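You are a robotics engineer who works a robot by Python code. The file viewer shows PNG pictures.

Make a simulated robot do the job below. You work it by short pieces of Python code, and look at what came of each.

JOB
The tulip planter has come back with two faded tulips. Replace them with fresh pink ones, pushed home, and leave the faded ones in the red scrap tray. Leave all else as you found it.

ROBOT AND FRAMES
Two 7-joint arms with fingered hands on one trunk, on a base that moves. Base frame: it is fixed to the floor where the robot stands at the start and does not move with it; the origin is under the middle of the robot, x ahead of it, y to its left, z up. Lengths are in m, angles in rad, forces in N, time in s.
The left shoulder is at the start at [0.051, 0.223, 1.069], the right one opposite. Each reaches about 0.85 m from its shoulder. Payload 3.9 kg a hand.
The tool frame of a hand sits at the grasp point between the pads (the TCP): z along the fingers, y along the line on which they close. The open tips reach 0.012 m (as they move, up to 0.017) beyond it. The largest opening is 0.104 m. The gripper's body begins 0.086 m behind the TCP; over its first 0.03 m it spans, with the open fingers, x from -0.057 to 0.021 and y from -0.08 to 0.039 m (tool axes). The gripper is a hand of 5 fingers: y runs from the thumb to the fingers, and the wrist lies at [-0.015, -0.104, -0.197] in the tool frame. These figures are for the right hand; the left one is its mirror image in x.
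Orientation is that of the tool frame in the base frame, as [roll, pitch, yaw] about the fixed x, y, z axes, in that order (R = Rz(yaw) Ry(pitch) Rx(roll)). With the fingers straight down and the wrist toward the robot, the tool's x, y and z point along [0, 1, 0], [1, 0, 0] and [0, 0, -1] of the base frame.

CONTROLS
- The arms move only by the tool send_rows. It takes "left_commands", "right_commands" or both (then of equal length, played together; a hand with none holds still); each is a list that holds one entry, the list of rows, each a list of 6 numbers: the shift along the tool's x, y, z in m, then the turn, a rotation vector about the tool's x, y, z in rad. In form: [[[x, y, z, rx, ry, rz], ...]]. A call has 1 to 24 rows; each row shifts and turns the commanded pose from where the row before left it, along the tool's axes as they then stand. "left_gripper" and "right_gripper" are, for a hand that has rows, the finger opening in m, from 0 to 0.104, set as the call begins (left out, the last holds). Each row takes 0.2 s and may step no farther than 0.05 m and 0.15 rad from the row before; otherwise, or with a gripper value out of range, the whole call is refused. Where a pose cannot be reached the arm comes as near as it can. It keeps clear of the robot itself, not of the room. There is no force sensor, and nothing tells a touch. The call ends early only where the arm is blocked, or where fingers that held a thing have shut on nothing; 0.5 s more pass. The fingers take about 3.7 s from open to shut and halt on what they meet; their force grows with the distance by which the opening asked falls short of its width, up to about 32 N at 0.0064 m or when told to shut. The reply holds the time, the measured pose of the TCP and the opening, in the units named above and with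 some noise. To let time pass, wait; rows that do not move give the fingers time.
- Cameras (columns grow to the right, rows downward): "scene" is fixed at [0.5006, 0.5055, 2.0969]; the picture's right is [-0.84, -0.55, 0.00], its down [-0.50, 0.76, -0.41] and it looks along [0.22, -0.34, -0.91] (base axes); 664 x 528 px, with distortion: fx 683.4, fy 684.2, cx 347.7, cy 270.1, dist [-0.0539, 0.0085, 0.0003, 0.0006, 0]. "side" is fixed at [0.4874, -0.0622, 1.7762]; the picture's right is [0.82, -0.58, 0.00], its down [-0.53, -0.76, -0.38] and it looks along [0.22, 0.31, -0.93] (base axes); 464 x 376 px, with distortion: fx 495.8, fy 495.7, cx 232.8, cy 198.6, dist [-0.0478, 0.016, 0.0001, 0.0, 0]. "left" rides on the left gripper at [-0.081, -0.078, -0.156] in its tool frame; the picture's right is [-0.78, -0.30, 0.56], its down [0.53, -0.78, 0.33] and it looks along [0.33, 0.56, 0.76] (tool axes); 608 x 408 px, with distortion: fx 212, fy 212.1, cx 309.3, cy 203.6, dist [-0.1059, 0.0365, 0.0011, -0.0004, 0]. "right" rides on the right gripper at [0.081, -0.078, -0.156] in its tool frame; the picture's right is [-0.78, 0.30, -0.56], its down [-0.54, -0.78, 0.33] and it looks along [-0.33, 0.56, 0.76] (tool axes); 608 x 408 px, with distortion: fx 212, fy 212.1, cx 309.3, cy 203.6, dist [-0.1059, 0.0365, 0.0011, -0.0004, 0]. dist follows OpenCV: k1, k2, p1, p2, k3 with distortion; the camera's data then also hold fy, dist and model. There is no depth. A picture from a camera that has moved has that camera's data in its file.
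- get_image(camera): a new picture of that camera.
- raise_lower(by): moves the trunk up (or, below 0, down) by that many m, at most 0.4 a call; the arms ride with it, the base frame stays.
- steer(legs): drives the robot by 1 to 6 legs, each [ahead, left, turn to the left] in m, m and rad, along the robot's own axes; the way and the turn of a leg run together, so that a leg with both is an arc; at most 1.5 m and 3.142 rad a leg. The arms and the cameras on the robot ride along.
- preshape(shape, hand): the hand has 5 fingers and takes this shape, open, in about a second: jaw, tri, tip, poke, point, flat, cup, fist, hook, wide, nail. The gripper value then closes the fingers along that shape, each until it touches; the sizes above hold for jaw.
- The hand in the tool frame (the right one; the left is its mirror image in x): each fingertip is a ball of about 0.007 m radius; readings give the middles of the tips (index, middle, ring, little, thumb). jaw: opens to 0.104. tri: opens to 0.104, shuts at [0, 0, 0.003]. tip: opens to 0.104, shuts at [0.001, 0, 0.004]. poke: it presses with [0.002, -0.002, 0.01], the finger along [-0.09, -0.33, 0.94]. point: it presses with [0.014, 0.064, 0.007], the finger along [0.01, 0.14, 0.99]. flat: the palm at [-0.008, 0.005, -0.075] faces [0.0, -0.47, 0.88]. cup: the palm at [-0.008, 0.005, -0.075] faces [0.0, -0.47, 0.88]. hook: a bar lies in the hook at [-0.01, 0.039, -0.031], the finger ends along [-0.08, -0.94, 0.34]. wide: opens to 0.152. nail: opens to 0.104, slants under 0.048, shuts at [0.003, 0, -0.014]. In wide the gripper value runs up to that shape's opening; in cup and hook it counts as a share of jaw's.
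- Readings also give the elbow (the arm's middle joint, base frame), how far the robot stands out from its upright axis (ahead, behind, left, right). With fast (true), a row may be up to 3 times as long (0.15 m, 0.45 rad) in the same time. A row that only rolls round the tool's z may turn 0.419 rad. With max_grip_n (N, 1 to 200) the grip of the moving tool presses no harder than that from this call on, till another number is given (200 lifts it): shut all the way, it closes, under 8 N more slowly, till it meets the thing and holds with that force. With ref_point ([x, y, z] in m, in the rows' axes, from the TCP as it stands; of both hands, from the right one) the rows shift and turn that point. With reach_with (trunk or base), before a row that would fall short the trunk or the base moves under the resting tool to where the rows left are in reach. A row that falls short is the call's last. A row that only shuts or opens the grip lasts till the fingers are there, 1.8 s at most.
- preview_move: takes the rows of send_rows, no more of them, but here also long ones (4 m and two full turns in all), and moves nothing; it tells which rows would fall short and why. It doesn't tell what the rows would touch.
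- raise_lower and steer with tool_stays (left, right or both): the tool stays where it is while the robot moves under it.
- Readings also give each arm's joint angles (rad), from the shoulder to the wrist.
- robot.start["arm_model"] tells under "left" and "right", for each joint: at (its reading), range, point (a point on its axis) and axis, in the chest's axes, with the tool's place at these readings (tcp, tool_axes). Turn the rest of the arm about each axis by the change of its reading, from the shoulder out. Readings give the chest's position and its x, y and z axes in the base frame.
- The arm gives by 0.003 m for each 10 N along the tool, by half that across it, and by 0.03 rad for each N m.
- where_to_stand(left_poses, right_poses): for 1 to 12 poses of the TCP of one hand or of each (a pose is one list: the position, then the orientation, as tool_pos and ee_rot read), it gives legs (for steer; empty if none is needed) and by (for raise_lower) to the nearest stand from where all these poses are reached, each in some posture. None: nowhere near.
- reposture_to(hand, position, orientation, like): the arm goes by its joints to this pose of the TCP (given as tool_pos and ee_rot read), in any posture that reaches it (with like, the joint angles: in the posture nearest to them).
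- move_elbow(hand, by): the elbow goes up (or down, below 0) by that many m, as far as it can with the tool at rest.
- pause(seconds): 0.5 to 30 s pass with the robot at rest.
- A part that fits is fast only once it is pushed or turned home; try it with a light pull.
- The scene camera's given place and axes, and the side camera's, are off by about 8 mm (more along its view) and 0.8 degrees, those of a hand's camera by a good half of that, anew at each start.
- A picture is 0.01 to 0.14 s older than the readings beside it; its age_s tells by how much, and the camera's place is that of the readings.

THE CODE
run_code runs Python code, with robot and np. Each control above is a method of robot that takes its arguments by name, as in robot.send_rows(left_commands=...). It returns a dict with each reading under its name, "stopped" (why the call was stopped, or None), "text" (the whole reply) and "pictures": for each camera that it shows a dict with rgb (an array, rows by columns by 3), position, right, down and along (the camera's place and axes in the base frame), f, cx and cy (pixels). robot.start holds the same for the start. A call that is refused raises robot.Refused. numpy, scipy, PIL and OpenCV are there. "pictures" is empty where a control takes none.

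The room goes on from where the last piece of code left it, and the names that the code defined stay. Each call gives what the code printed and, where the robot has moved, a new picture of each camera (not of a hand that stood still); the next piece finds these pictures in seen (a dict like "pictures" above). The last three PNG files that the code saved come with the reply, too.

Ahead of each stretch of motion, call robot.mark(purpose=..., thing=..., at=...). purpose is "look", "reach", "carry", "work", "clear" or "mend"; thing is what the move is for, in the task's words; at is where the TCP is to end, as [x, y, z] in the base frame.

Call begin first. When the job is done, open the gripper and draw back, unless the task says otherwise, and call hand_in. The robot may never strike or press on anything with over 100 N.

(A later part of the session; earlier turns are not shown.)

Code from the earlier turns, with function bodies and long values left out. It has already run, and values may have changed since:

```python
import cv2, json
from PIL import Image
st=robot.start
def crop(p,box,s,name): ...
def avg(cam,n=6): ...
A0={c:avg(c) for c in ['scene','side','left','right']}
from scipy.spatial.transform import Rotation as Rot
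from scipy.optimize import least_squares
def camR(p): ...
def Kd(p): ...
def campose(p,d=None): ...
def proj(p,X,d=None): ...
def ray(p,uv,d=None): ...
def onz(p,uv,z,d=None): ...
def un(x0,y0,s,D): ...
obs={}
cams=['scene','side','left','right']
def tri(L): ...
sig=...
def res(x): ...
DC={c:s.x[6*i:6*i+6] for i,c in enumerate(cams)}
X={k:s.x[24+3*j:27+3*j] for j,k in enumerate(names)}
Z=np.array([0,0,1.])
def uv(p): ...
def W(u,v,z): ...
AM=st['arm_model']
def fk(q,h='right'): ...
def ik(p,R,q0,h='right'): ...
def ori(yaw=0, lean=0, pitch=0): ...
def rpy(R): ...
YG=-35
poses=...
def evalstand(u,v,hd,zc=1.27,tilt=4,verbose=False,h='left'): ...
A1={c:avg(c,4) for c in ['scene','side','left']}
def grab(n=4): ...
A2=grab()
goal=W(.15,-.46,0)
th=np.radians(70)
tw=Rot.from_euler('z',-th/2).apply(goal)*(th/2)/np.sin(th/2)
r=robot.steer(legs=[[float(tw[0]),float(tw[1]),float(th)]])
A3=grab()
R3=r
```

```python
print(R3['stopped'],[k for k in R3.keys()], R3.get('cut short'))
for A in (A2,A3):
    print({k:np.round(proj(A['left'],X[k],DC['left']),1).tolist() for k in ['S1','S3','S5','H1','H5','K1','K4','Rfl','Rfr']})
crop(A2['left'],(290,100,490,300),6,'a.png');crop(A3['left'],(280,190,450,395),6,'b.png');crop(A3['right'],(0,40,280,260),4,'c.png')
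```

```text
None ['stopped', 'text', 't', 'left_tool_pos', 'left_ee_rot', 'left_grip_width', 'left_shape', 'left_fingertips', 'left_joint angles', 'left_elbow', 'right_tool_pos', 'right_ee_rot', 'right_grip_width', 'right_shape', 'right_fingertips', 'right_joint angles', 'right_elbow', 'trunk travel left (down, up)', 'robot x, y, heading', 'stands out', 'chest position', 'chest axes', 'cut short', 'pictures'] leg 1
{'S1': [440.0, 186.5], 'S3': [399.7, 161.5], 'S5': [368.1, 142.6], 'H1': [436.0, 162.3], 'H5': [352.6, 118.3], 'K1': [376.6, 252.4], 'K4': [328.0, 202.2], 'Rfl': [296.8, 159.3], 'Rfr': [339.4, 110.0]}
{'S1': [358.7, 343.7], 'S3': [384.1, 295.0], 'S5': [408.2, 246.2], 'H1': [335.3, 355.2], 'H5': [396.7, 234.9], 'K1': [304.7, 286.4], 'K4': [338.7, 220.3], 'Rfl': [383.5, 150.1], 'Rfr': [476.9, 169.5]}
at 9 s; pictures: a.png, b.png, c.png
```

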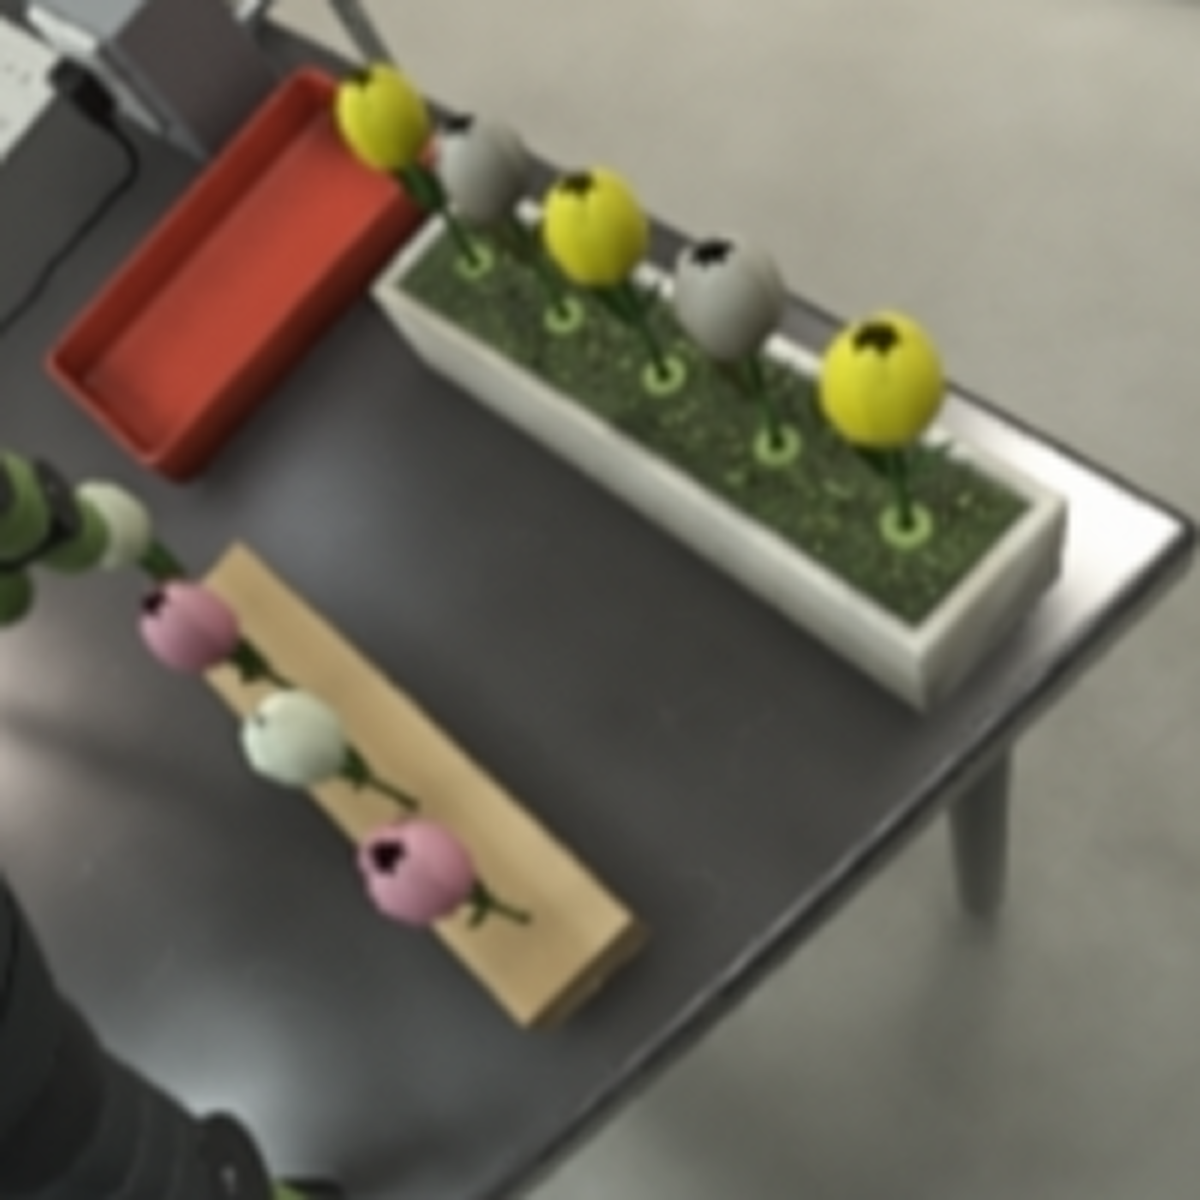

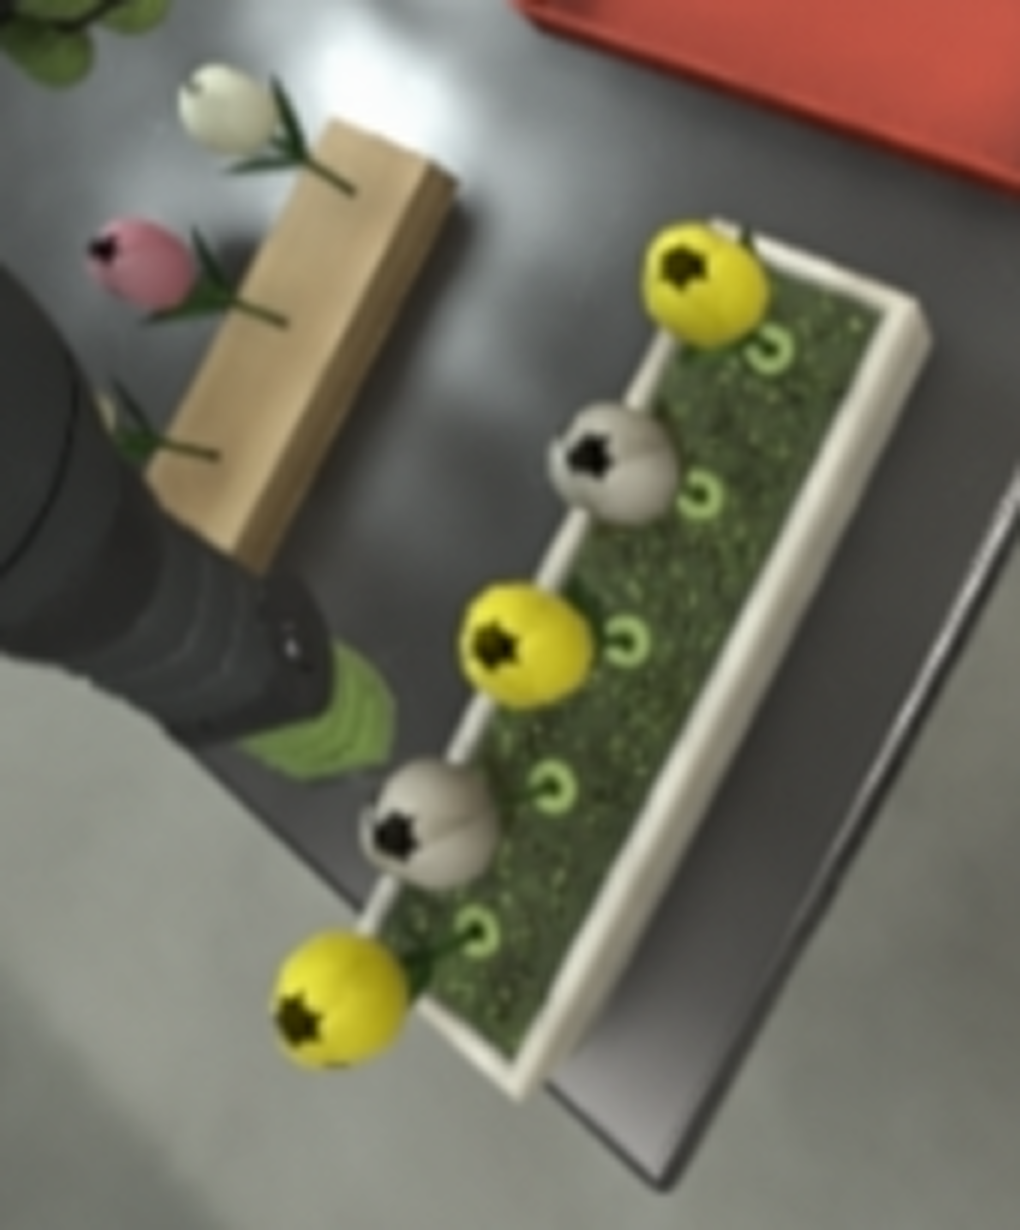

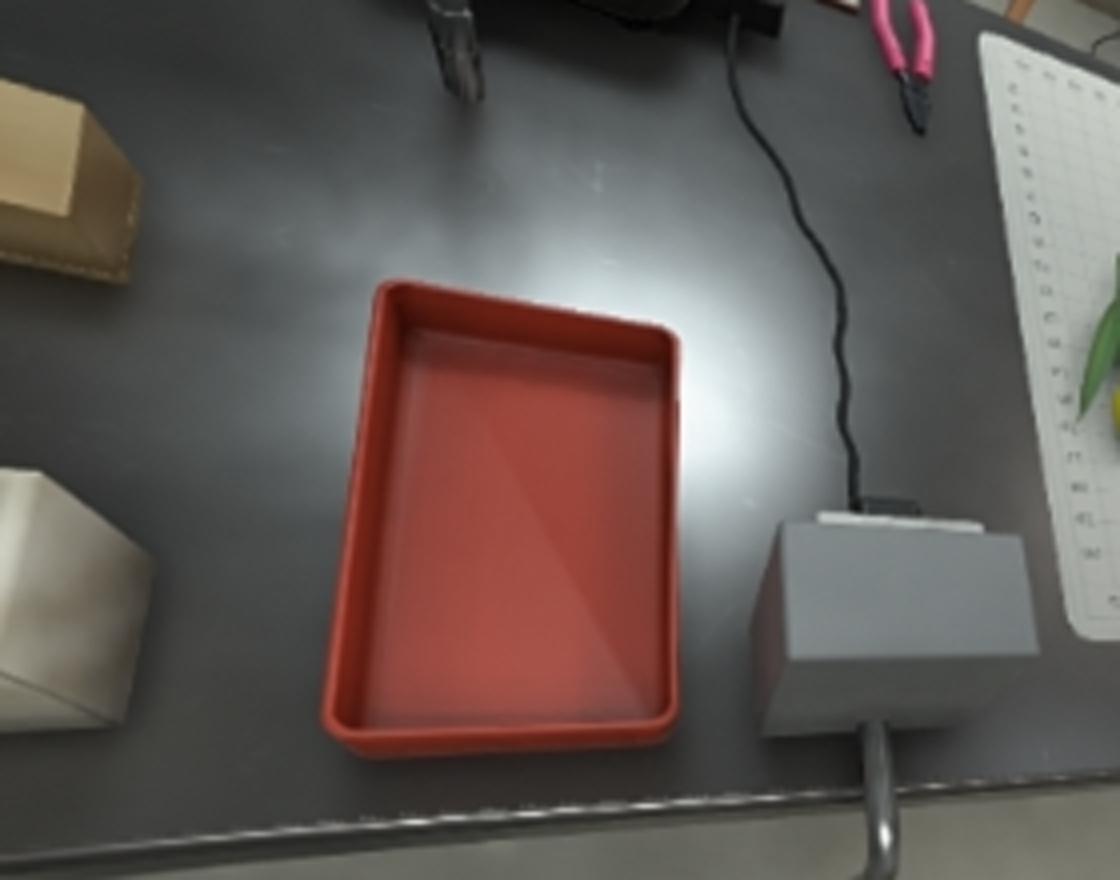

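```python
VW=[dict(cam=c,p=A0[c],o=obs[c]) for c in cams]
VW[0]['o'].update(un(370,340,5,dict(KH1=(142,412),KT1=(149,399))))
VW.append(dict(cam='left',p=A2['left'],o=un(290,100,6,dict(S1=(904,526),S2=(776,445),S3=(663,375),S4=(563,315),S5=(474,261),H1=(882,380),H2=(729,296),H3=(595,227),H4=(481,166),H5=(383,117),K1=(527,918),K2=(414,806),KH1=(417,871),KH2=(295,738),KH3=(189,625),Pnl=(918,648),Pnr=(1066,497),Pfl=(373,288),Bnl=(526,1025),Bnr=(634,917),Bfr=(240,540),Bnrb=(650,933)))))
VW.append(dict(cam='left',p=A3['left'],o=un(280,190,6,dict(S1=(476,932),S2=(552,786),S3=(626,642),S4=(699,495),S5=(770,350),H1=(340,999),H2=(431,825),H3=(526,646),H4=(614,463),H5=(705,284),K2=(218,456),K3=(286,323),K4=(353,191),KH3=(143,264),KH4=(229,109),Pnr=(518,1102),Pfr=(917,299),Bfl=(333,118),Bfr=(431,157),Bfrb=(459,179),Pfrb=(934,340)))))
VW.append(dict(cam='right',p=A3['right'],o=un(0,40,4,dict(Bfl=(83,103),Bfr=(69,214),Bfrb=(128,283),Pfrb=(122,723),Xnl=(781,521),Xnr=(788,658),Xfr=(1038,654),Xfl=(1021,535)))))
def bundle(show=None):
    global DC,X
    names=sorted({k for v in VW for k in v['o'] if sum(k in w['o'] for w in VW)>=2})
    X0={k:X[k] if k in X else tri([ray(v['p'],v['o'][k],DC[v['cam']]) for v in VW if k in v['o']]) for k in names}
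    nv=len(VW); o=24+6*nv; sv=np.array([.0003]*3+[.001]*3)
    idx=[[names.index(k) for k in v['o'] if k in names] for v in VW]
    px=[np.array([v['o'][names[j]] for j in I]) for v,I in zip(VW,idx)]
    wt=[np.array([0.25 if names[j][0]=='S' else 0.4 if names[j][0] in 'HK' else 0.8 for j in I])[:,None] for I in idx]
    def res(x):
        P=x[o:].reshape(-1,3); r=[x[6*i:6*i+6]/sig[c] for i,c in enumerate(cams)]
        for n,v in enumerate(VW):
            i=cams.index(v['cam']); e=x[24+6*n:30+6*n]; r.append(e/sv)
            r.append(((proj(v['p'],P[idx[n]],x[6*i:6*i+6]+e*(i>=2))-px[n])/wt[n]).ravel())
        return np.concatenate(r)
    s=least_squares(res,np.r_[np.concatenate([DC[c] for c in cams]),np.zeros(6*nv),np.concatenate([X0[k] for k in names])],loss='soft_l1',x_scale=0.001)
    DC={c:s.x[6*i:6*i+6] for i,c in enumerate(cams)}
    X.update({k:s.x[o+3*j:o+3+3*j] for j,k in enumerate(names)})
    C=np.linalg.inv(s.jac.T@s.jac); sd=np.sqrt(np.diag(C))
    for n,v in enumerate(VW):
        v['d']=DC[v['cam']]+s.x[24+6*n:30+6*n]*(v['cam'] in('left','right'))
        e=proj(v['p'],s.x[o:].reshape(-1,3)[idx[n]],v['d'])-px[n]; print(v['cam'],'rms',np.sqrt((e**2).mean()).round(2),s.x[24+6*n:30+6*n],[(names[j],q.round(1).tolist()) for j,q in zip(idx[n],e) if abs(q).max()>1])
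    print(DC)
    for j,k in enumerate(names):
        if show is None or k in show: print(k,X[k],uv(X[k]),sd[o+3*j:o+3*j+3])
bundle()
```

```text
scene rms 0.3 [ 0. -0. -0. -0. -0.  0.] [('Pnl', [0.5, 1.1])]
side rms 0.3 [-0.  0. -0. -0. -0. -0.] [('Rnl', [-1.7, 0.4])]
left rms 0.2 [ 0.0002  0.0002  0.     -0.0004  0.0011  0.0003] []
right rms 0.18 [ 0.     -0.0002 -0.      0.0005 -0.0001  0.0004] []
left rms 0.2 [-0.     -0.0001 -0.      0.0004 -0.     -0.0001] []
left rms 0.19 [-0.0001 -0.0001  0.      0.0002 -0.0007 -0.0003] []
right rms 0.28 [-0.      0.0001  0.     -0.0006 -0.     -0.0006] []
{'scene': array([-0.0007, -0.0125,  0.0142, -0.0126, -0.0007, -0.0072]), 'side': array([ 0.0032,  0.0047, -0.0025,  0.0069,  0.0073,  0.0029]), 'left': array([0.0004, 0.0023, 0.0028, 0.0057, 0.0083, 0.0004]), 'right': array([ 0.0003, -0.0037, -0.0041, -0.0003, -0.002 , -0.0052])}
Bfl [0.7759 0.3757 0.9247] [0.3074 0.3178 0.9247] [0.0013 0.0013 0.005 ]
Bfr [0.7936 0.3186 0.9252] [0.3078 0.258  0.9252] [0.0013 0.0013 0.0047]
Bfrb [0.7934 0.3187 0.8879] [0.3076 0.2581 0.8879] [0.0028 0.0033 0.0073]
Bnl [0.5191 0.2975 0.9191] [0.0391 0.3176 0.9191] [0.0015 0.0014 0.0051]
Bnr [0.536  0.2382 0.9274] [0.0379 0.256  0.9274] [0.0019 0.002  0.0073]
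Bnrb [0.5364 0.2409 0.8855] [0.0392 0.2584 0.8855] [0.002 0.002 0.008]
H1 [0.6051 0.0778 1.0638] [0.0574 0.0823 1.0638] [0.0013 0.0015 0.0035]
H2 [0.66   0.0947 1.064 ] [0.1149 0.0826 1.064 ] [0.0012 0.0015 0.0035]
H3 [0.7159 0.1116 1.0636] [0.1733 0.0826 1.0636] [0.0012 0.0014 0.0035]
H4 [0.7712 0.1288 1.0644] [0.2312 0.0829 1.0644] [0.0011 0.0014 0.0036]
H5 [0.8274 0.1455 1.0636] [0.2898 0.0826 1.0636] [0.0012 0.0014 0.0037]
K1 [0.5557 0.2776 0.9209] [0.0682 0.2879 0.9209] [0.0012 0.0011 0.0044]
K2 [0.6227 0.2982 0.9215] [0.1384 0.2882 0.9215] [0.001  0.0009 0.0043]
K3 [0.6896 0.3185 0.9213] [0.2082 0.2881 0.9213] [0.001  0.0009 0.0045]
K4 [0.7567 0.3386 0.9223] [0.2783 0.2878 0.9223] [0.001  0.0009 0.0046]
KH1 [0.5557 0.2802 1.0372] [0.069  0.2904 1.0372] [0.0011 0.001  0.0039]
KH2 [0.6219 0.2999 1.0375] [0.1381 0.29   1.0375] [0.001  0.0009 0.0039]
KH3 [0.6897 0.3211 1.0382] [0.2091 0.2906 1.0382] [0.0009 0.0008 0.0039]
KH4 [0.7586 0.3382 1.0381] [0.28   0.287  1.0381] [0.0009 0.0009 0.004 ]
KT3 [0.6898 0.3211 1.0644] [0.2092 0.2905 1.0644] [0.0009 0.0009 0.004 ]
Pfl [0.8505 0.1906 0.9571] [0.325  0.119  0.9571] [0.002  0.0015 0.0048]
Pfr [0.8731 0.1207 0.9559] [0.3263 0.0456 0.9559] [0.002  0.0019 0.0047]
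Pfrb [0.872  0.1193 0.8908] [0.3249 0.0446 0.8908] [0.0023 0.0021 0.0069]
Pnl [0.5602 0.1018 0.9604] [0.0214 0.1184 0.9604] [0.0015 0.0017 0.004 ]
Pnr [0.582  0.032  0.9581] [0.022  0.0453 0.9581] [0.0016 0.0019 0.004 ]
Pnrb [0.5825 0.0326 0.884 ] [0.0227 0.0457 0.884 ] [0.0024 0.0028 0.0094]
Rfl [0.9926 0.3798 0.9226] [0.516  0.2588 0.9226] [0.0027 0.0017 0.0061]
Rfr [1.0561 0.1538 0.9252] [0.5111 0.024  0.9252] [0.0035 0.0023 0.0064]
Rnl [0.8708 0.3473 0.922 ] [0.39   0.2631 0.922 ] [0.0031 0.002  0.0068]
Rnr [0.9354 0.1183 0.9211] [0.3852 0.0251 0.9211] [0.003  0.0022 0.0065]
S1 [0.6046 0.0778 0.9554] [0.0569 0.0825 0.9554] [0.0013 0.0016 0.0038]
S2 [0.6605 0.0948 0.9552] [0.1154 0.0825 0.9552] [0.0012 0.0015 0.0038]
S3 [0.7159 0.1114 0.9555] [0.1733 0.0823 0.9555] [0.0012 0.0014 0.0039]
S4 [0.7715 0.1284 0.9554] [0.2313 0.0824 0.9554] [0.0011 0.0014 0.0039]
S5 [0.827  0.1451 0.9552] [0.2893 0.0823 0.9552] [0.0012 0.0014 0.004 ]
T1 [0.6047 0.0777 1.0908] [0.057  0.0824 1.0908] [0.0016 0.0018 0.0045]
T2 [0.66   0.0947 1.0909] [0.1149 0.0826 1.0909] [0.0016 0.0017 0.0045]
T3 [0.7155 0.1115 1.0903] [0.1729 0.0825 1.0903] [0.0016 0.0016 0.0045]
T4 [0.7707 0.1286 1.0915] [0.2306 0.0828 1.0915] [0.0017 0.0016 0.0045]
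T5 [0.8258 0.1448 1.0909] [0.2881 0.0823 1.0909] [0.0018 0.0016 0.0045]
TC [ 0.5737 -0.0161  0.8809] [0.0001 0.0016 0.8809] [0.0019 0.0022 0.0047]
Xfl [1.189  0.2647 1.0153] [0.6704 0.0915 1.0153] [0.0029 0.0022 0.0049]
Xfr [1.2072 0.2007 1.0145] [0.6693 0.025  1.0145] [0.0031 0.0023 0.005 ]
Xnl [1.0781 0.233  1.0117] [0.5551 0.0934 1.0117] [0.0024 0.002  0.0047]
Xnr [1.0961 0.1666 1.0171] [0.553  0.0246 1.0171] [0.0024 0.0021 0.0048]
at 9 s; pictures: none, as the robot has not moved
```

```python
from scipy.interpolate import PchipInterpolator
from scipy.spatial.transform import Slerp
def meas(r,h='left'): return np.array(r[h+'_tool_pos'],float),Rot.from_euler('xyz',r[h+'_ee_rot']).as_matrix()
CMD=meas(R3)
def path(wps,n,ease=True,start=None):
    s0=start or CMD
    P=np.array([s0[0]]+[w[0] for w in wps]); Rs=Rot.from_matrix([s0[1]]+[w[1] for w in wps])
    seg=np.hypot(np.linalg.norm(np.diff(P,axis=0),axis=1),0.25*(Rs[:-1].inv()*Rs[1:]).magnitude())+1e-6
    s=np.r_[0,np.cumsum(seg)]; s/=s[-1]
    w=np.minimum(1,np.minimum(np.arange(1,n+1)/3,np.arange(n,0,-1)/4)) if ease else np.ones(n)
    t=np.clip(np.cumsum(w)/w.sum(),0,1)
    return list(zip(PchipInterpolator(s,P)(t),Slerp(s,Rs)(t).as_matrix()))
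def torows(ps):
    p,R=CMD; rows=[]
    for q,Q in ps:
        rows.append([float(x) for x in np.r_[R.T@(q-p),Rot.from_matrix(R.T@Q).as_rotvec()]]); p,R=q,Q
    return rows
def brief(r):
    p,R=meas(r)
    print('t',r['t'],'stopped',r['stopped'],'uv',uv(p),'err mm',(1000*(p-CMD[0])).round(1),'rot',Rot.from_matrix(R@CMD[1].T).as_rotvec(),'w',r['left_grip_width'])
    print(' tips',r['left_fingertips'],'\n q',r['left_joint angles'],'elbow',uv(np.array(r['left_elbow'])),'chest',r['chest position'],{k:r[k] for k in r if k not in st and k!='pictures'})
def run(ps,**kw):
    global CMD,LAST
    r=robot.send_rows(left_commands=[torows(ps)],**kw); CMD=ps[-1]; LAST=r; brief(r); return r
def prev(ps):
    rows=np.array(torows(ps)); print('max step',np.linalg.norm(rows[:,:3],axis=1).max().round(3),np.linalg.norm(rows[:,3:],axis=1).max().round(3))
    print(robot.preview_move(left_commands=[rows.tolist()])['text'])
RF=ori(-40,15)
goal=X['H4']+[0,0,0.06]
ps=path([(goal,RF)],10); prev(ps)
robot.mark(purpose='reach',thing='faded tulip',at=X['H4'].tolist())
r=run(ps,left_gripper=0.056)
A4=grab()
crop(A4['left'],(250,120,500,408),4,'a.png');crop(A4['scene'],(260,170,460,350),5,'b.png')
```

```text
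max step 0.022 0.037
every row is in reach
left fingertips at the last pose, as now bent (base frame): [[0.802, 0.177, 1.125], [0.787, 0.184, 1.12], [0.732, 0.134, 1.172], [0.72, 0.14, 1.176], [0.747, 0.072, 1.124]]
t 11.8 stopped None uv [0.2312 0.0809 1.1269] err mm [ 0.6 -1.9  2.5] rot [0.0008 0.0005 0.0008] w 0.0549
 tips [[-0.009, 0.0345, 0.0043], [0.0096, 0.0356, 0.0042], [0.025, -0.0077, -0.0544], [0.0358, -0.0073, -0.0619], [-0.0002, -0.0357, 0.0028]] 
 q [1.246, 1.058, -0.822, 1.908, 1.314, -1.398, 0.757] elbow [-0.1501 -0.024   1.1746] chest [0.8461, -0.4404, 1.2214] {"left joints allow a turn about the tool's z of": [2.443, -2.793]}
at 12 s; pictures: scene, left, side, a.png, b.png
```

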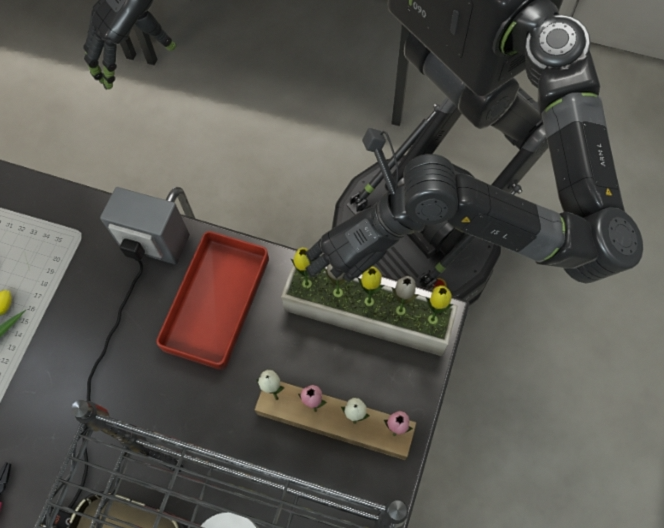

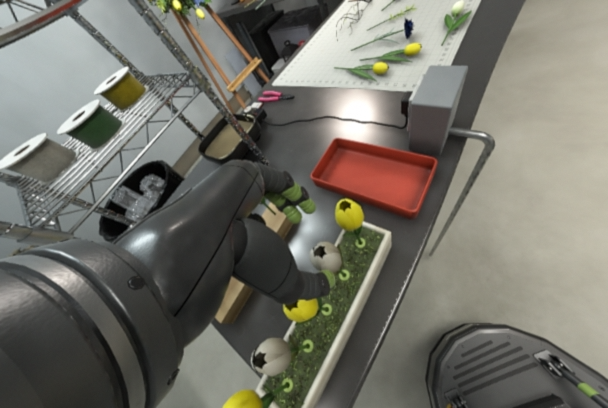

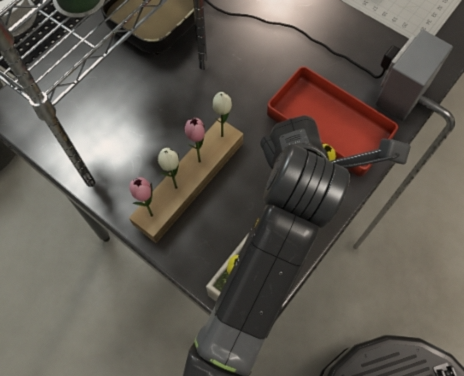

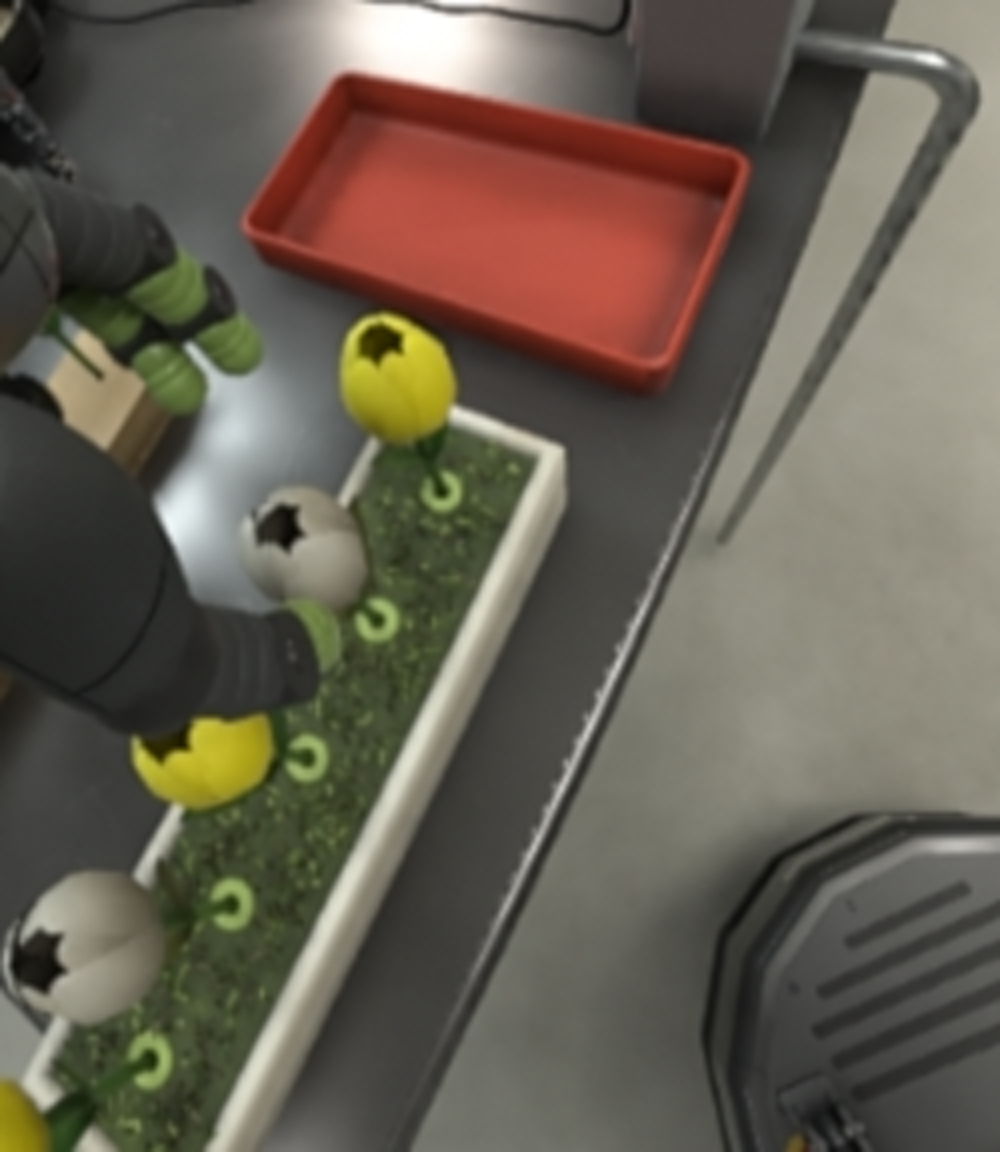

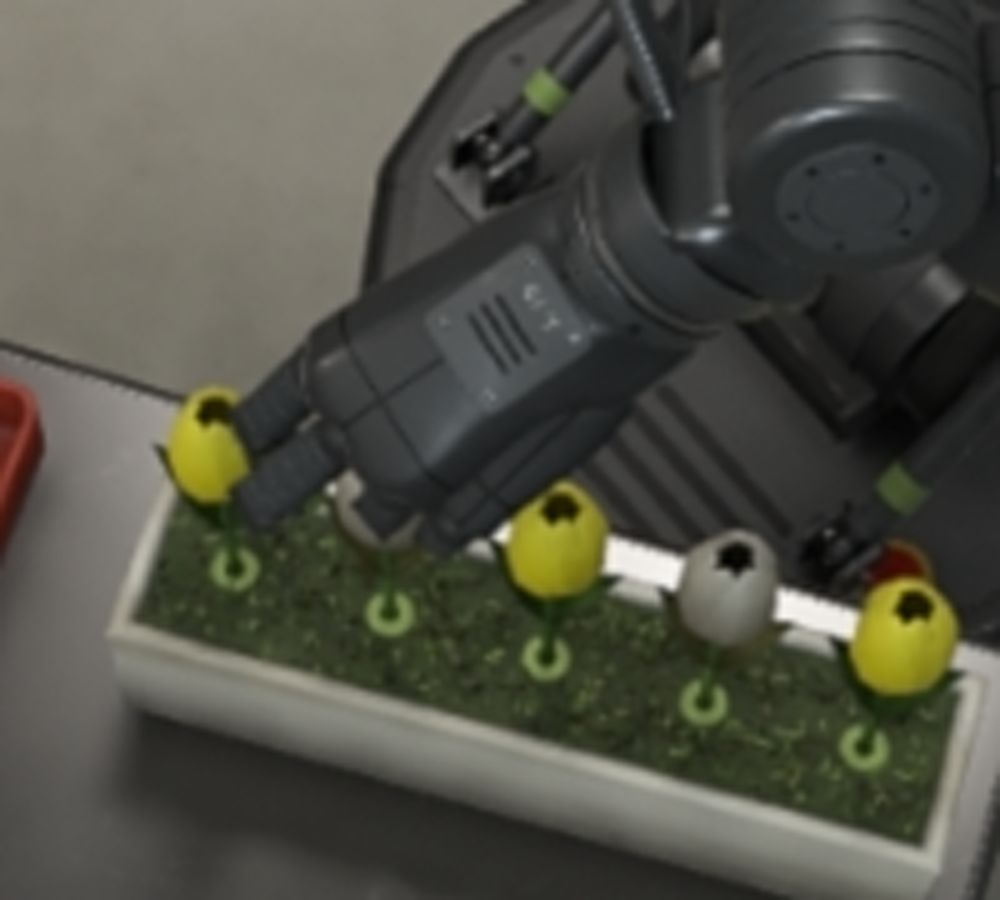

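```python
VW.append(dict(cam='left',p=A4['left'],o=un(250,120,4,dict(S1=(149,1061),S2=(232,904),S3=(307,758),S4=(377,620),S5=(441,492),H4=(305,549),H5=(398,378),T5=(381,341),T4=(279,527),T2=(36,962),K4=(101,377),Pfr=(563,446),Bfr=(146,385)))))
VW[5]['o'].update(un(280,190,6,dict(T1=(298,1022),T2=(395,835),T3=(494,647),T4=(589,455),T5=(683,266))))
VW[4]['o'].update(un(290,100,6,dict(T1=(877,337),T2=(710,253),T3=(577,184),KT1=(388,855))))
KEY=['S1','S2','S3','S4','S5','H2','H3','H4','H5','T2','T4','K1','K3','KH1','KH3','KT1','KT3','Pnrb','TC','Rnr','Rfr','Rnl','Rfl']
bundle(KEY)
def rect(p,c,e1,e2,half=(0.03,0.03),res=0.0002,d=None):
    a=np.arange(-half[0],half[0]+1e-9,res); b=np.arange(half[1],-half[1]-1e-9,-res)
    aa,bb=np.meshgrid(a,b); Q=c+aa[...,None]*e1+bb[...,None]*e2
    m=proj(p,Q.reshape(-1,3),d).reshape(len(b),len(a),2).astype(np.float32)
    return cv2.remap(p['rgb'],m[...,0],m[...,1],cv2.INTER_CUBIC),aa,bb
def grid(im,aa,bb,step=0.01):
    im=im.copy()
    for arr,ax in((aa[0],1),(bb[:,0],0)):
        for g in np.arange(-0.3,0.3,step):
            i=np.argmin(abs(arr-g))
            if abs(arr[i]-g)<abs(arr[1]-arr[0]):
                col=(255,0,0) if abs(g)<1e-6 else (0,200,255)
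                if ax: im[::6,i]=col
                else: im[i,::6]=col
    return im
# side profile of a tulip
ims=[]
for v,k in((VW[3],'S1'),(VW[2],'S1'),(VW[2],'S3')):
    c=X[k]+[0,0,0.07]; w=c-campose(v['p'],v['d'])[0]; e1=np.cross(w,Z); e1/=np.linalg.norm(e1)
    ims.append(grid(*rect(v['p'],c,e1,Z,(0.04,0.09),d=v['d'])))
Image.fromarray(np.hstack(ims)).save('a.png')
```

```text
scene rms 0.3 [-0.  0. -0. -0. -0. -0.] [('Pnl', [0.5, 1.1])]
side rms 0.31 [-0. -0. -0.  0.  0. -0.] [('Rnl', [-1.7, 0.4])]
left rms 0.2 [ 0.0002  0.0001 -0.     -0.0002  0.0008  0.0003] []
right rms 0.18 [ 0.     -0.0002 -0.      0.0005 -0.      0.0004] []
left rms 0.21 [-0.     -0.     -0.      0.0002 -0.0001  0.    ] []
left rms 0.2 [-0.0001 -0.0002  0.      0.0005 -0.0009 -0.0003] []
right rms 0.29 [-0.      0.0001 -0.     -0.0005 -0.0001 -0.0006] []
left rms 1.98 [-0.      0.0001  0.     -0.0003  0.0004 -0.0001] [('Bfr', [4.9, -8.8])]
{'scene': array([-0.0019, -0.0125,  0.0146, -0.0125, -0.0001, -0.0075]), 'side': array([ 0.0038,  0.0042, -0.0025,  0.0082,  0.0062,  0.0028]), 'left': array([-0.0014,  0.0021,  0.0023,  0.0065,  0.0087, -0.0005]), 'right': array([ 0.0008, -0.0053, -0.0054,  0.0007, -0.0031, -0.005 ])}
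H2 [0.6602 0.0956 1.0663] [0.1153 0.0834 1.0663] [0.0012 0.0012 0.0028]
H3 [0.7159 0.1126 1.0659] [0.1736 0.0834 1.0659] [0.0012 0.0011 0.0028]
H4 [0.7714 0.1296 1.0665] [0.2317 0.0836 1.0665] [0.0011 0.0011 0.0028]
H5 [0.8274 0.1463 1.0657] [0.2901 0.0833 1.0657] [0.0011 0.0012 0.0029]
K1 [0.5561 0.2781 0.9236] [0.0688 0.2883 0.9236] [0.0011 0.001  0.0038]
K3 [0.6897 0.3189 0.9242] [0.2084 0.2885 0.9242] [0.0009 0.0008 0.0038]
KH1 [0.5561 0.2807 1.0393] [0.0696 0.2908 1.0393] [0.0011 0.0009 0.0034]
KH3 [0.6898 0.3216 1.0406] [0.2094 0.291  1.0406] [0.0008 0.0007 0.0033]
KT1 [0.5559 0.281  1.0644] [0.0694 0.2911 1.0644] [0.0011 0.0009 0.0035]
KT3 [0.69   0.3215 1.0666] [0.2095 0.2909 1.0666] [0.0009 0.0008 0.0033]
Pnrb [0.583  0.0338 0.8865] [0.0235 0.0467 0.8865] [0.0023 0.0025 0.0092]
Rfl [0.9916 0.3802 0.926 ] [0.5151 0.2594 0.926 ] [0.0025 0.0017 0.0054]
Rfr [1.055  0.1548 0.9283] [0.5103 0.0253 0.9283] [0.0033 0.0022 0.0057]
Rnl [0.8702 0.3477 0.9253] [0.3896 0.2636 0.9253] [0.003  0.002  0.0062]
Rnr [0.9347 0.1193 0.9241] [0.3849 0.0263 0.9241] [0.0029 0.0021 0.0059]
S1 [0.6049 0.0788 0.9581] [0.0575 0.0834 0.9581] [0.0013 0.0013 0.0031]
S2 [0.6608 0.0957 0.9578] [0.1159 0.0833 0.9578] [0.0012 0.0012 0.0031]
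S3 [0.716  0.1124 0.9582] [0.1736 0.0833 0.9582] [0.0011 0.0011 0.0031]
S4 [0.7714 0.1293 0.9582] [0.2315 0.0833 0.9582] [0.0011 0.0011 0.0031]
S5 [0.8266 0.146  0.9581] [0.2892 0.0832 0.9581] [0.0011 0.0011 0.0032]
T2 [0.6604 0.0956 1.0921] [0.1155 0.0833 1.0921] [0.0013 0.0012 0.0029]
T4 [0.7712 0.1291 1.0922] [0.2312 0.0832 1.0922] [0.0012 0.0013 0.0032]
TC [ 0.5741 -0.0149  0.8839] [0.0008 0.0027 0.8839] [0.0018 0.0018 0.0041]
at 12 s; pictures: a.png
```

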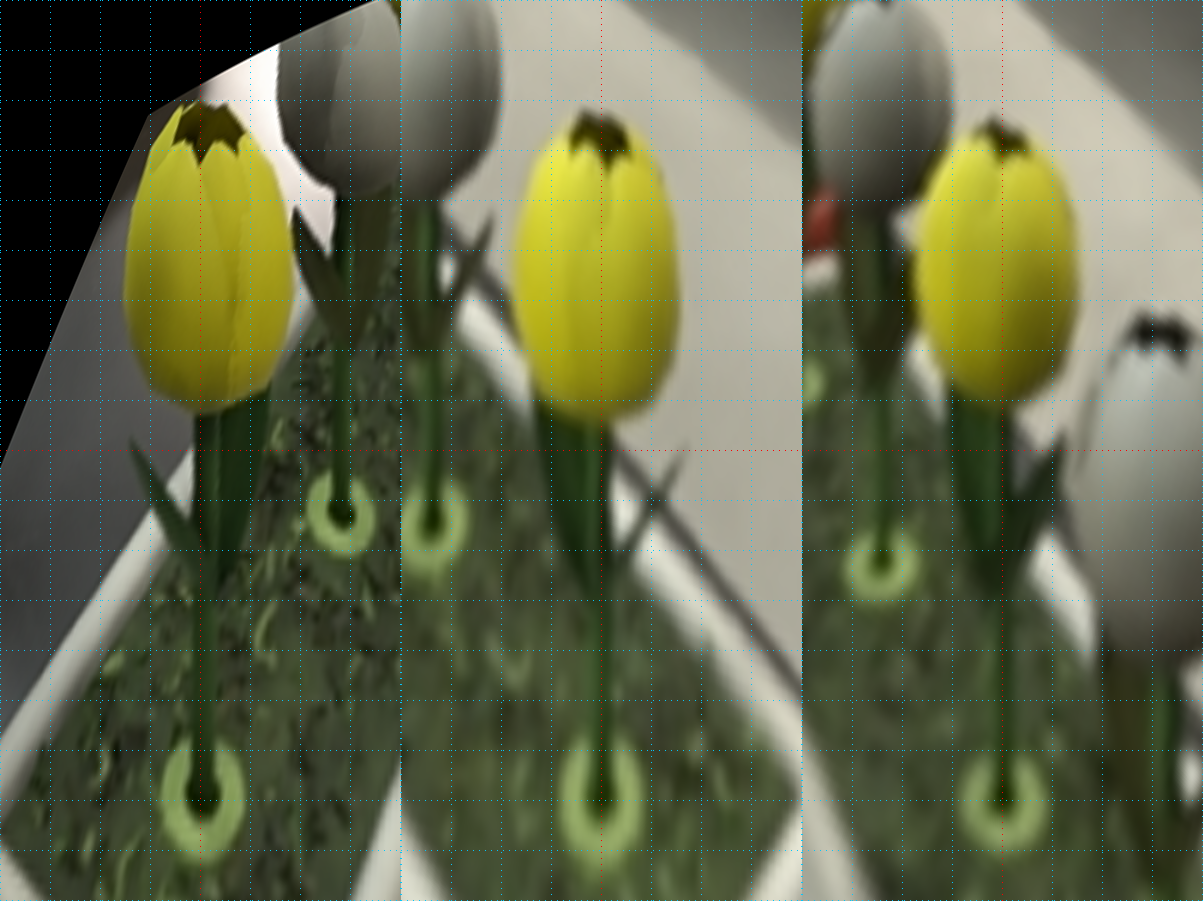

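```python
del VW[-1]['o']['Bfr']
CMD=meas(LAST)
c4=np.r_[(X['H4'][:2]+X['S4'][:2])/2,1.0615]
G4=c4-RF@[0,0.001,0.0035]
robot.mark(purpose='reach',thing='faded tulip',at=G4.tolist())
r=run(path([(np.r_[G4[:2],1.10],RF),(G4,RF)],6))
A5=grab()
p,R=meas(r)
print([proj(A5['left'],p+R@np.array(t),DC['left']) for t in r['left_fingertips']],proj(A5['left'],X['H4'],DC['left']))
def crop2(p,box,s,pts=(),d=None):
    x0,y0,x1,y1=box
    im=cv2.resize(p['rgb'][y0:y1,x0:x1],None,fx=s,fy=s,interpolation=cv2.INTER_CUBIC)
    for q in pts:
        u=(proj(p,np.array(q),d)-[x0,y0]+.5)*s-.5; cv2.drawMarker(im,(int(round(u[0])),int(round(u[1]))),(255,0,0),cv2.MARKER_CROSS,9,1)
    return im
def save(im,n): Image.fromarray(im).save(n)
T=[p+R@np.array(t) for t in r['left_fingertips']]
save(crop2(A5['left'],(250,140,450,408),5,T,DC['left']),'a.png');save(crop2(A5['scene'],(280,210,420,330),8,T,DC['scene']),'b.png')
```

```text
t 13.4 stopped None uv [0.23   0.0838 1.0646] err mm [-0.4  0.4 -0.3] rot [0.0008 0.0005 0.0008] w 0.0549
 tips [[-0.009, 0.0345, 0.0043], [0.0096, 0.0356, 0.0042], [0.025, -0.0077, -0.0544], [0.0358, -0.0073, -0.0619], [-0.0002, -0.0357, 0.0028]] 
 q [1.089, 1.101, -0.867, 1.941, 1.227, -1.23, 0.759] elbow [-0.1655 -0.0378  1.161 ] chest [0.8465, -0.4402, 1.2262] {"left joints allow a turn about the tool's z of": [3.142, -2.618]}
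[array([308.2685, 206.3448]), array([293.6049, 215.2025]), array([243.8158, 250.314 ]), array([225.7152, 254.713 ]), array([324.282 , 278.7737])] [309.5563 238.1376]
at 13 s; pictures: scene, left, side, a.png, b.png
```

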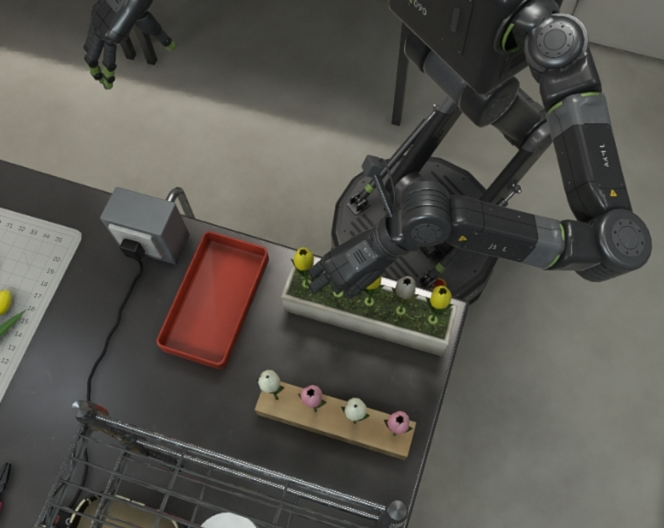

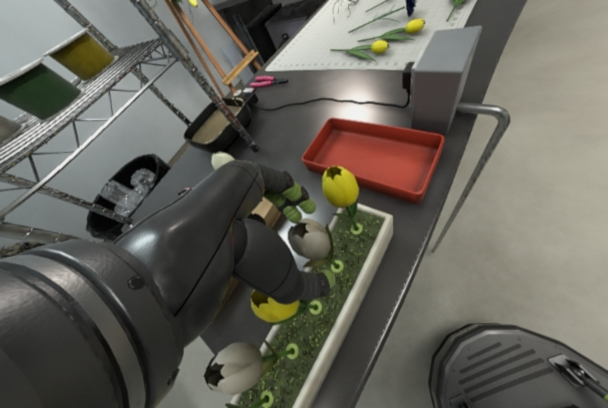

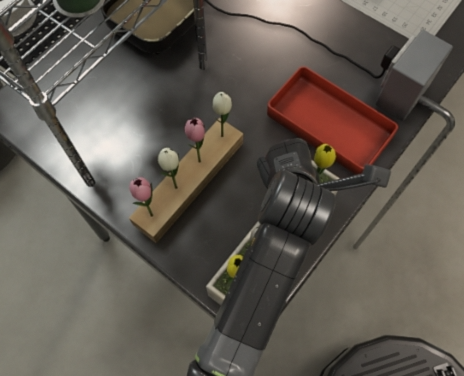

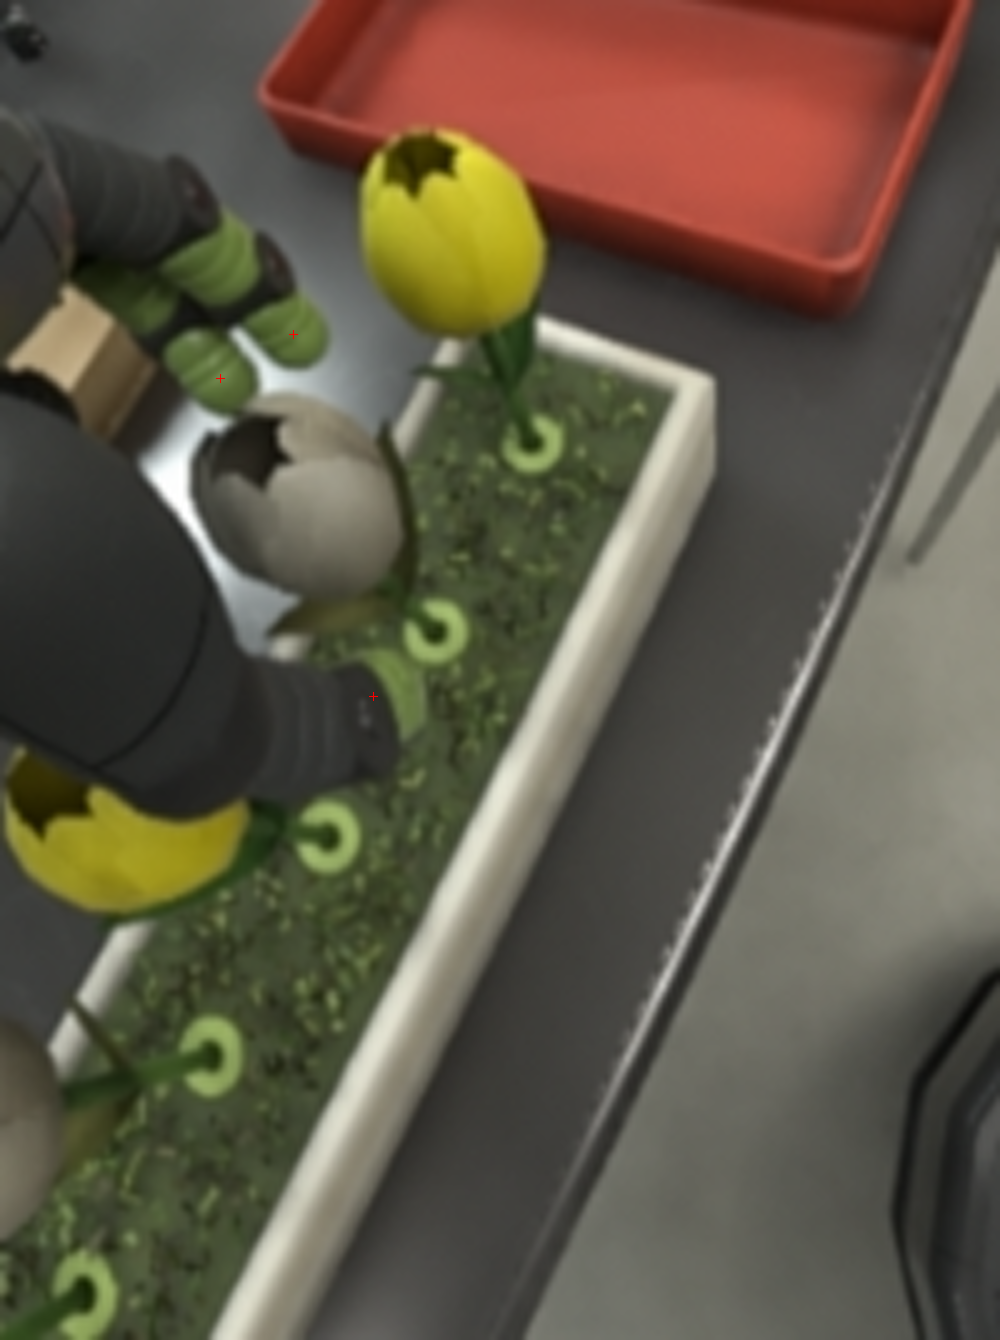

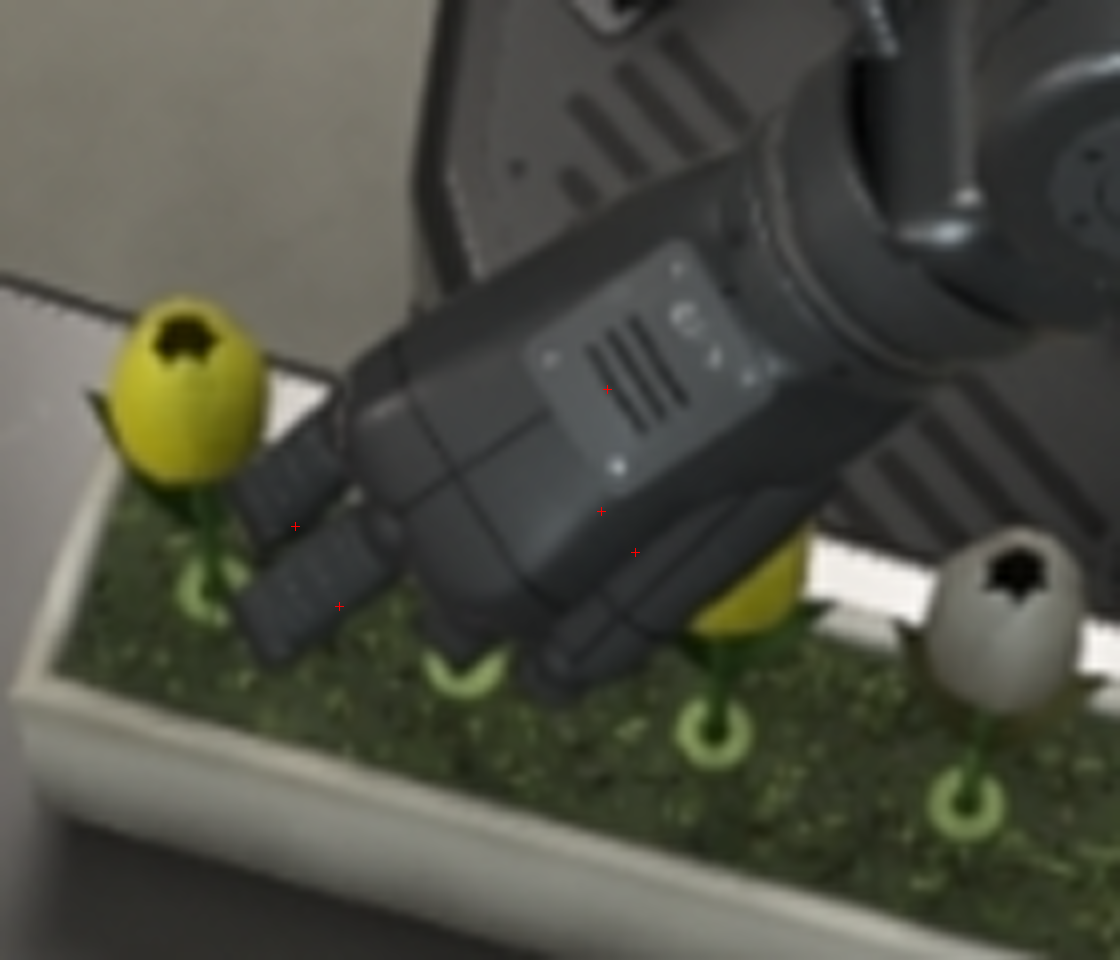

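```python
VW.append(dict(cam='left',p=A5['left'],o=un(250,140,5,dict(S1=(84,1298),S2=(212,1056),S3=(328,836),S4=(436,632),S5=(532,443),H5=(452,233),T5=(420,160)))))
r=run([CMD]*2,left_gripper=0.0,max_grip_n=15)
A6=grab(); R6=r
assert 0.02<r['left_grip_width']<0.04
robot.mark(purpose='work',thing='faded tulip',at=(G4+[0,0,0.07]).tolist())
r=run(path([(CMD[0]+[0,0,0.014],CMD[1])],5))
A7=grab(); R7=r
S=[X[k] for k in ['S2','S3','S4','S5','Pfr']]
save(np.hstack([crop2(A['left'],(260,160,410,380),5,S,DC['left']) for A in (A6,A7)]),'a.png');save(crop2(A7['scene'],(270,210,470,370),6,S+[X['S1'],X['Pnl'],X['Pfl']],DC['scene']),'b.png')
```

```text
t 15.6 stopped None uv [0.2303 0.0841 1.0645] err mm [-0.2  0.8 -0.4] rot [ 0.0026 -0.0002  0.0013] w 0.0245
 tips [[-0.0088, 0.0177, 0.0039], [0.0093, 0.0177, 0.0038], [0.0247, -0.0072, -0.0618], [0.0356, -0.0078, -0.0665], [-0.0005, -0.0222, 0.0033]] 
 q [1.089, 1.101, -0.867, 1.941, 1.225, -1.229, 0.761] elbow [-0.1663 -0.0348  1.1627] chest [0.8466, -0.4399, 1.2262] {"left joints allow a turn about the tool's z of": [3.142, -2.618]}
t 16.8 stopped None uv [0.2288 0.0839 1.0778] err mm [-1.6  0.2 -1.1] rot [ 0.0026 -0.0002  0.0013] w 0.0232
 tips [[-0.0084, 0.0182, 0.0035], [0.0093, 0.0177, 0.0038], [0.0255, -0.0042, -0.066], [0.0375, -0.0051, -0.0704], [0.0002, -0.0228, 0.0029]] 
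 q [1.114, 1.1, -0.853, 1.939, 1.246, -1.26, 0.756] elbow [-0.1642 -0.0342  1.1641] chest [0.8464, -0.4397, 1.2262] {"left joints allow a turn about the tool's z of": [3.142, -2.793]}
at 17 s; pictures: scene, left, side, a.png, b.png
```

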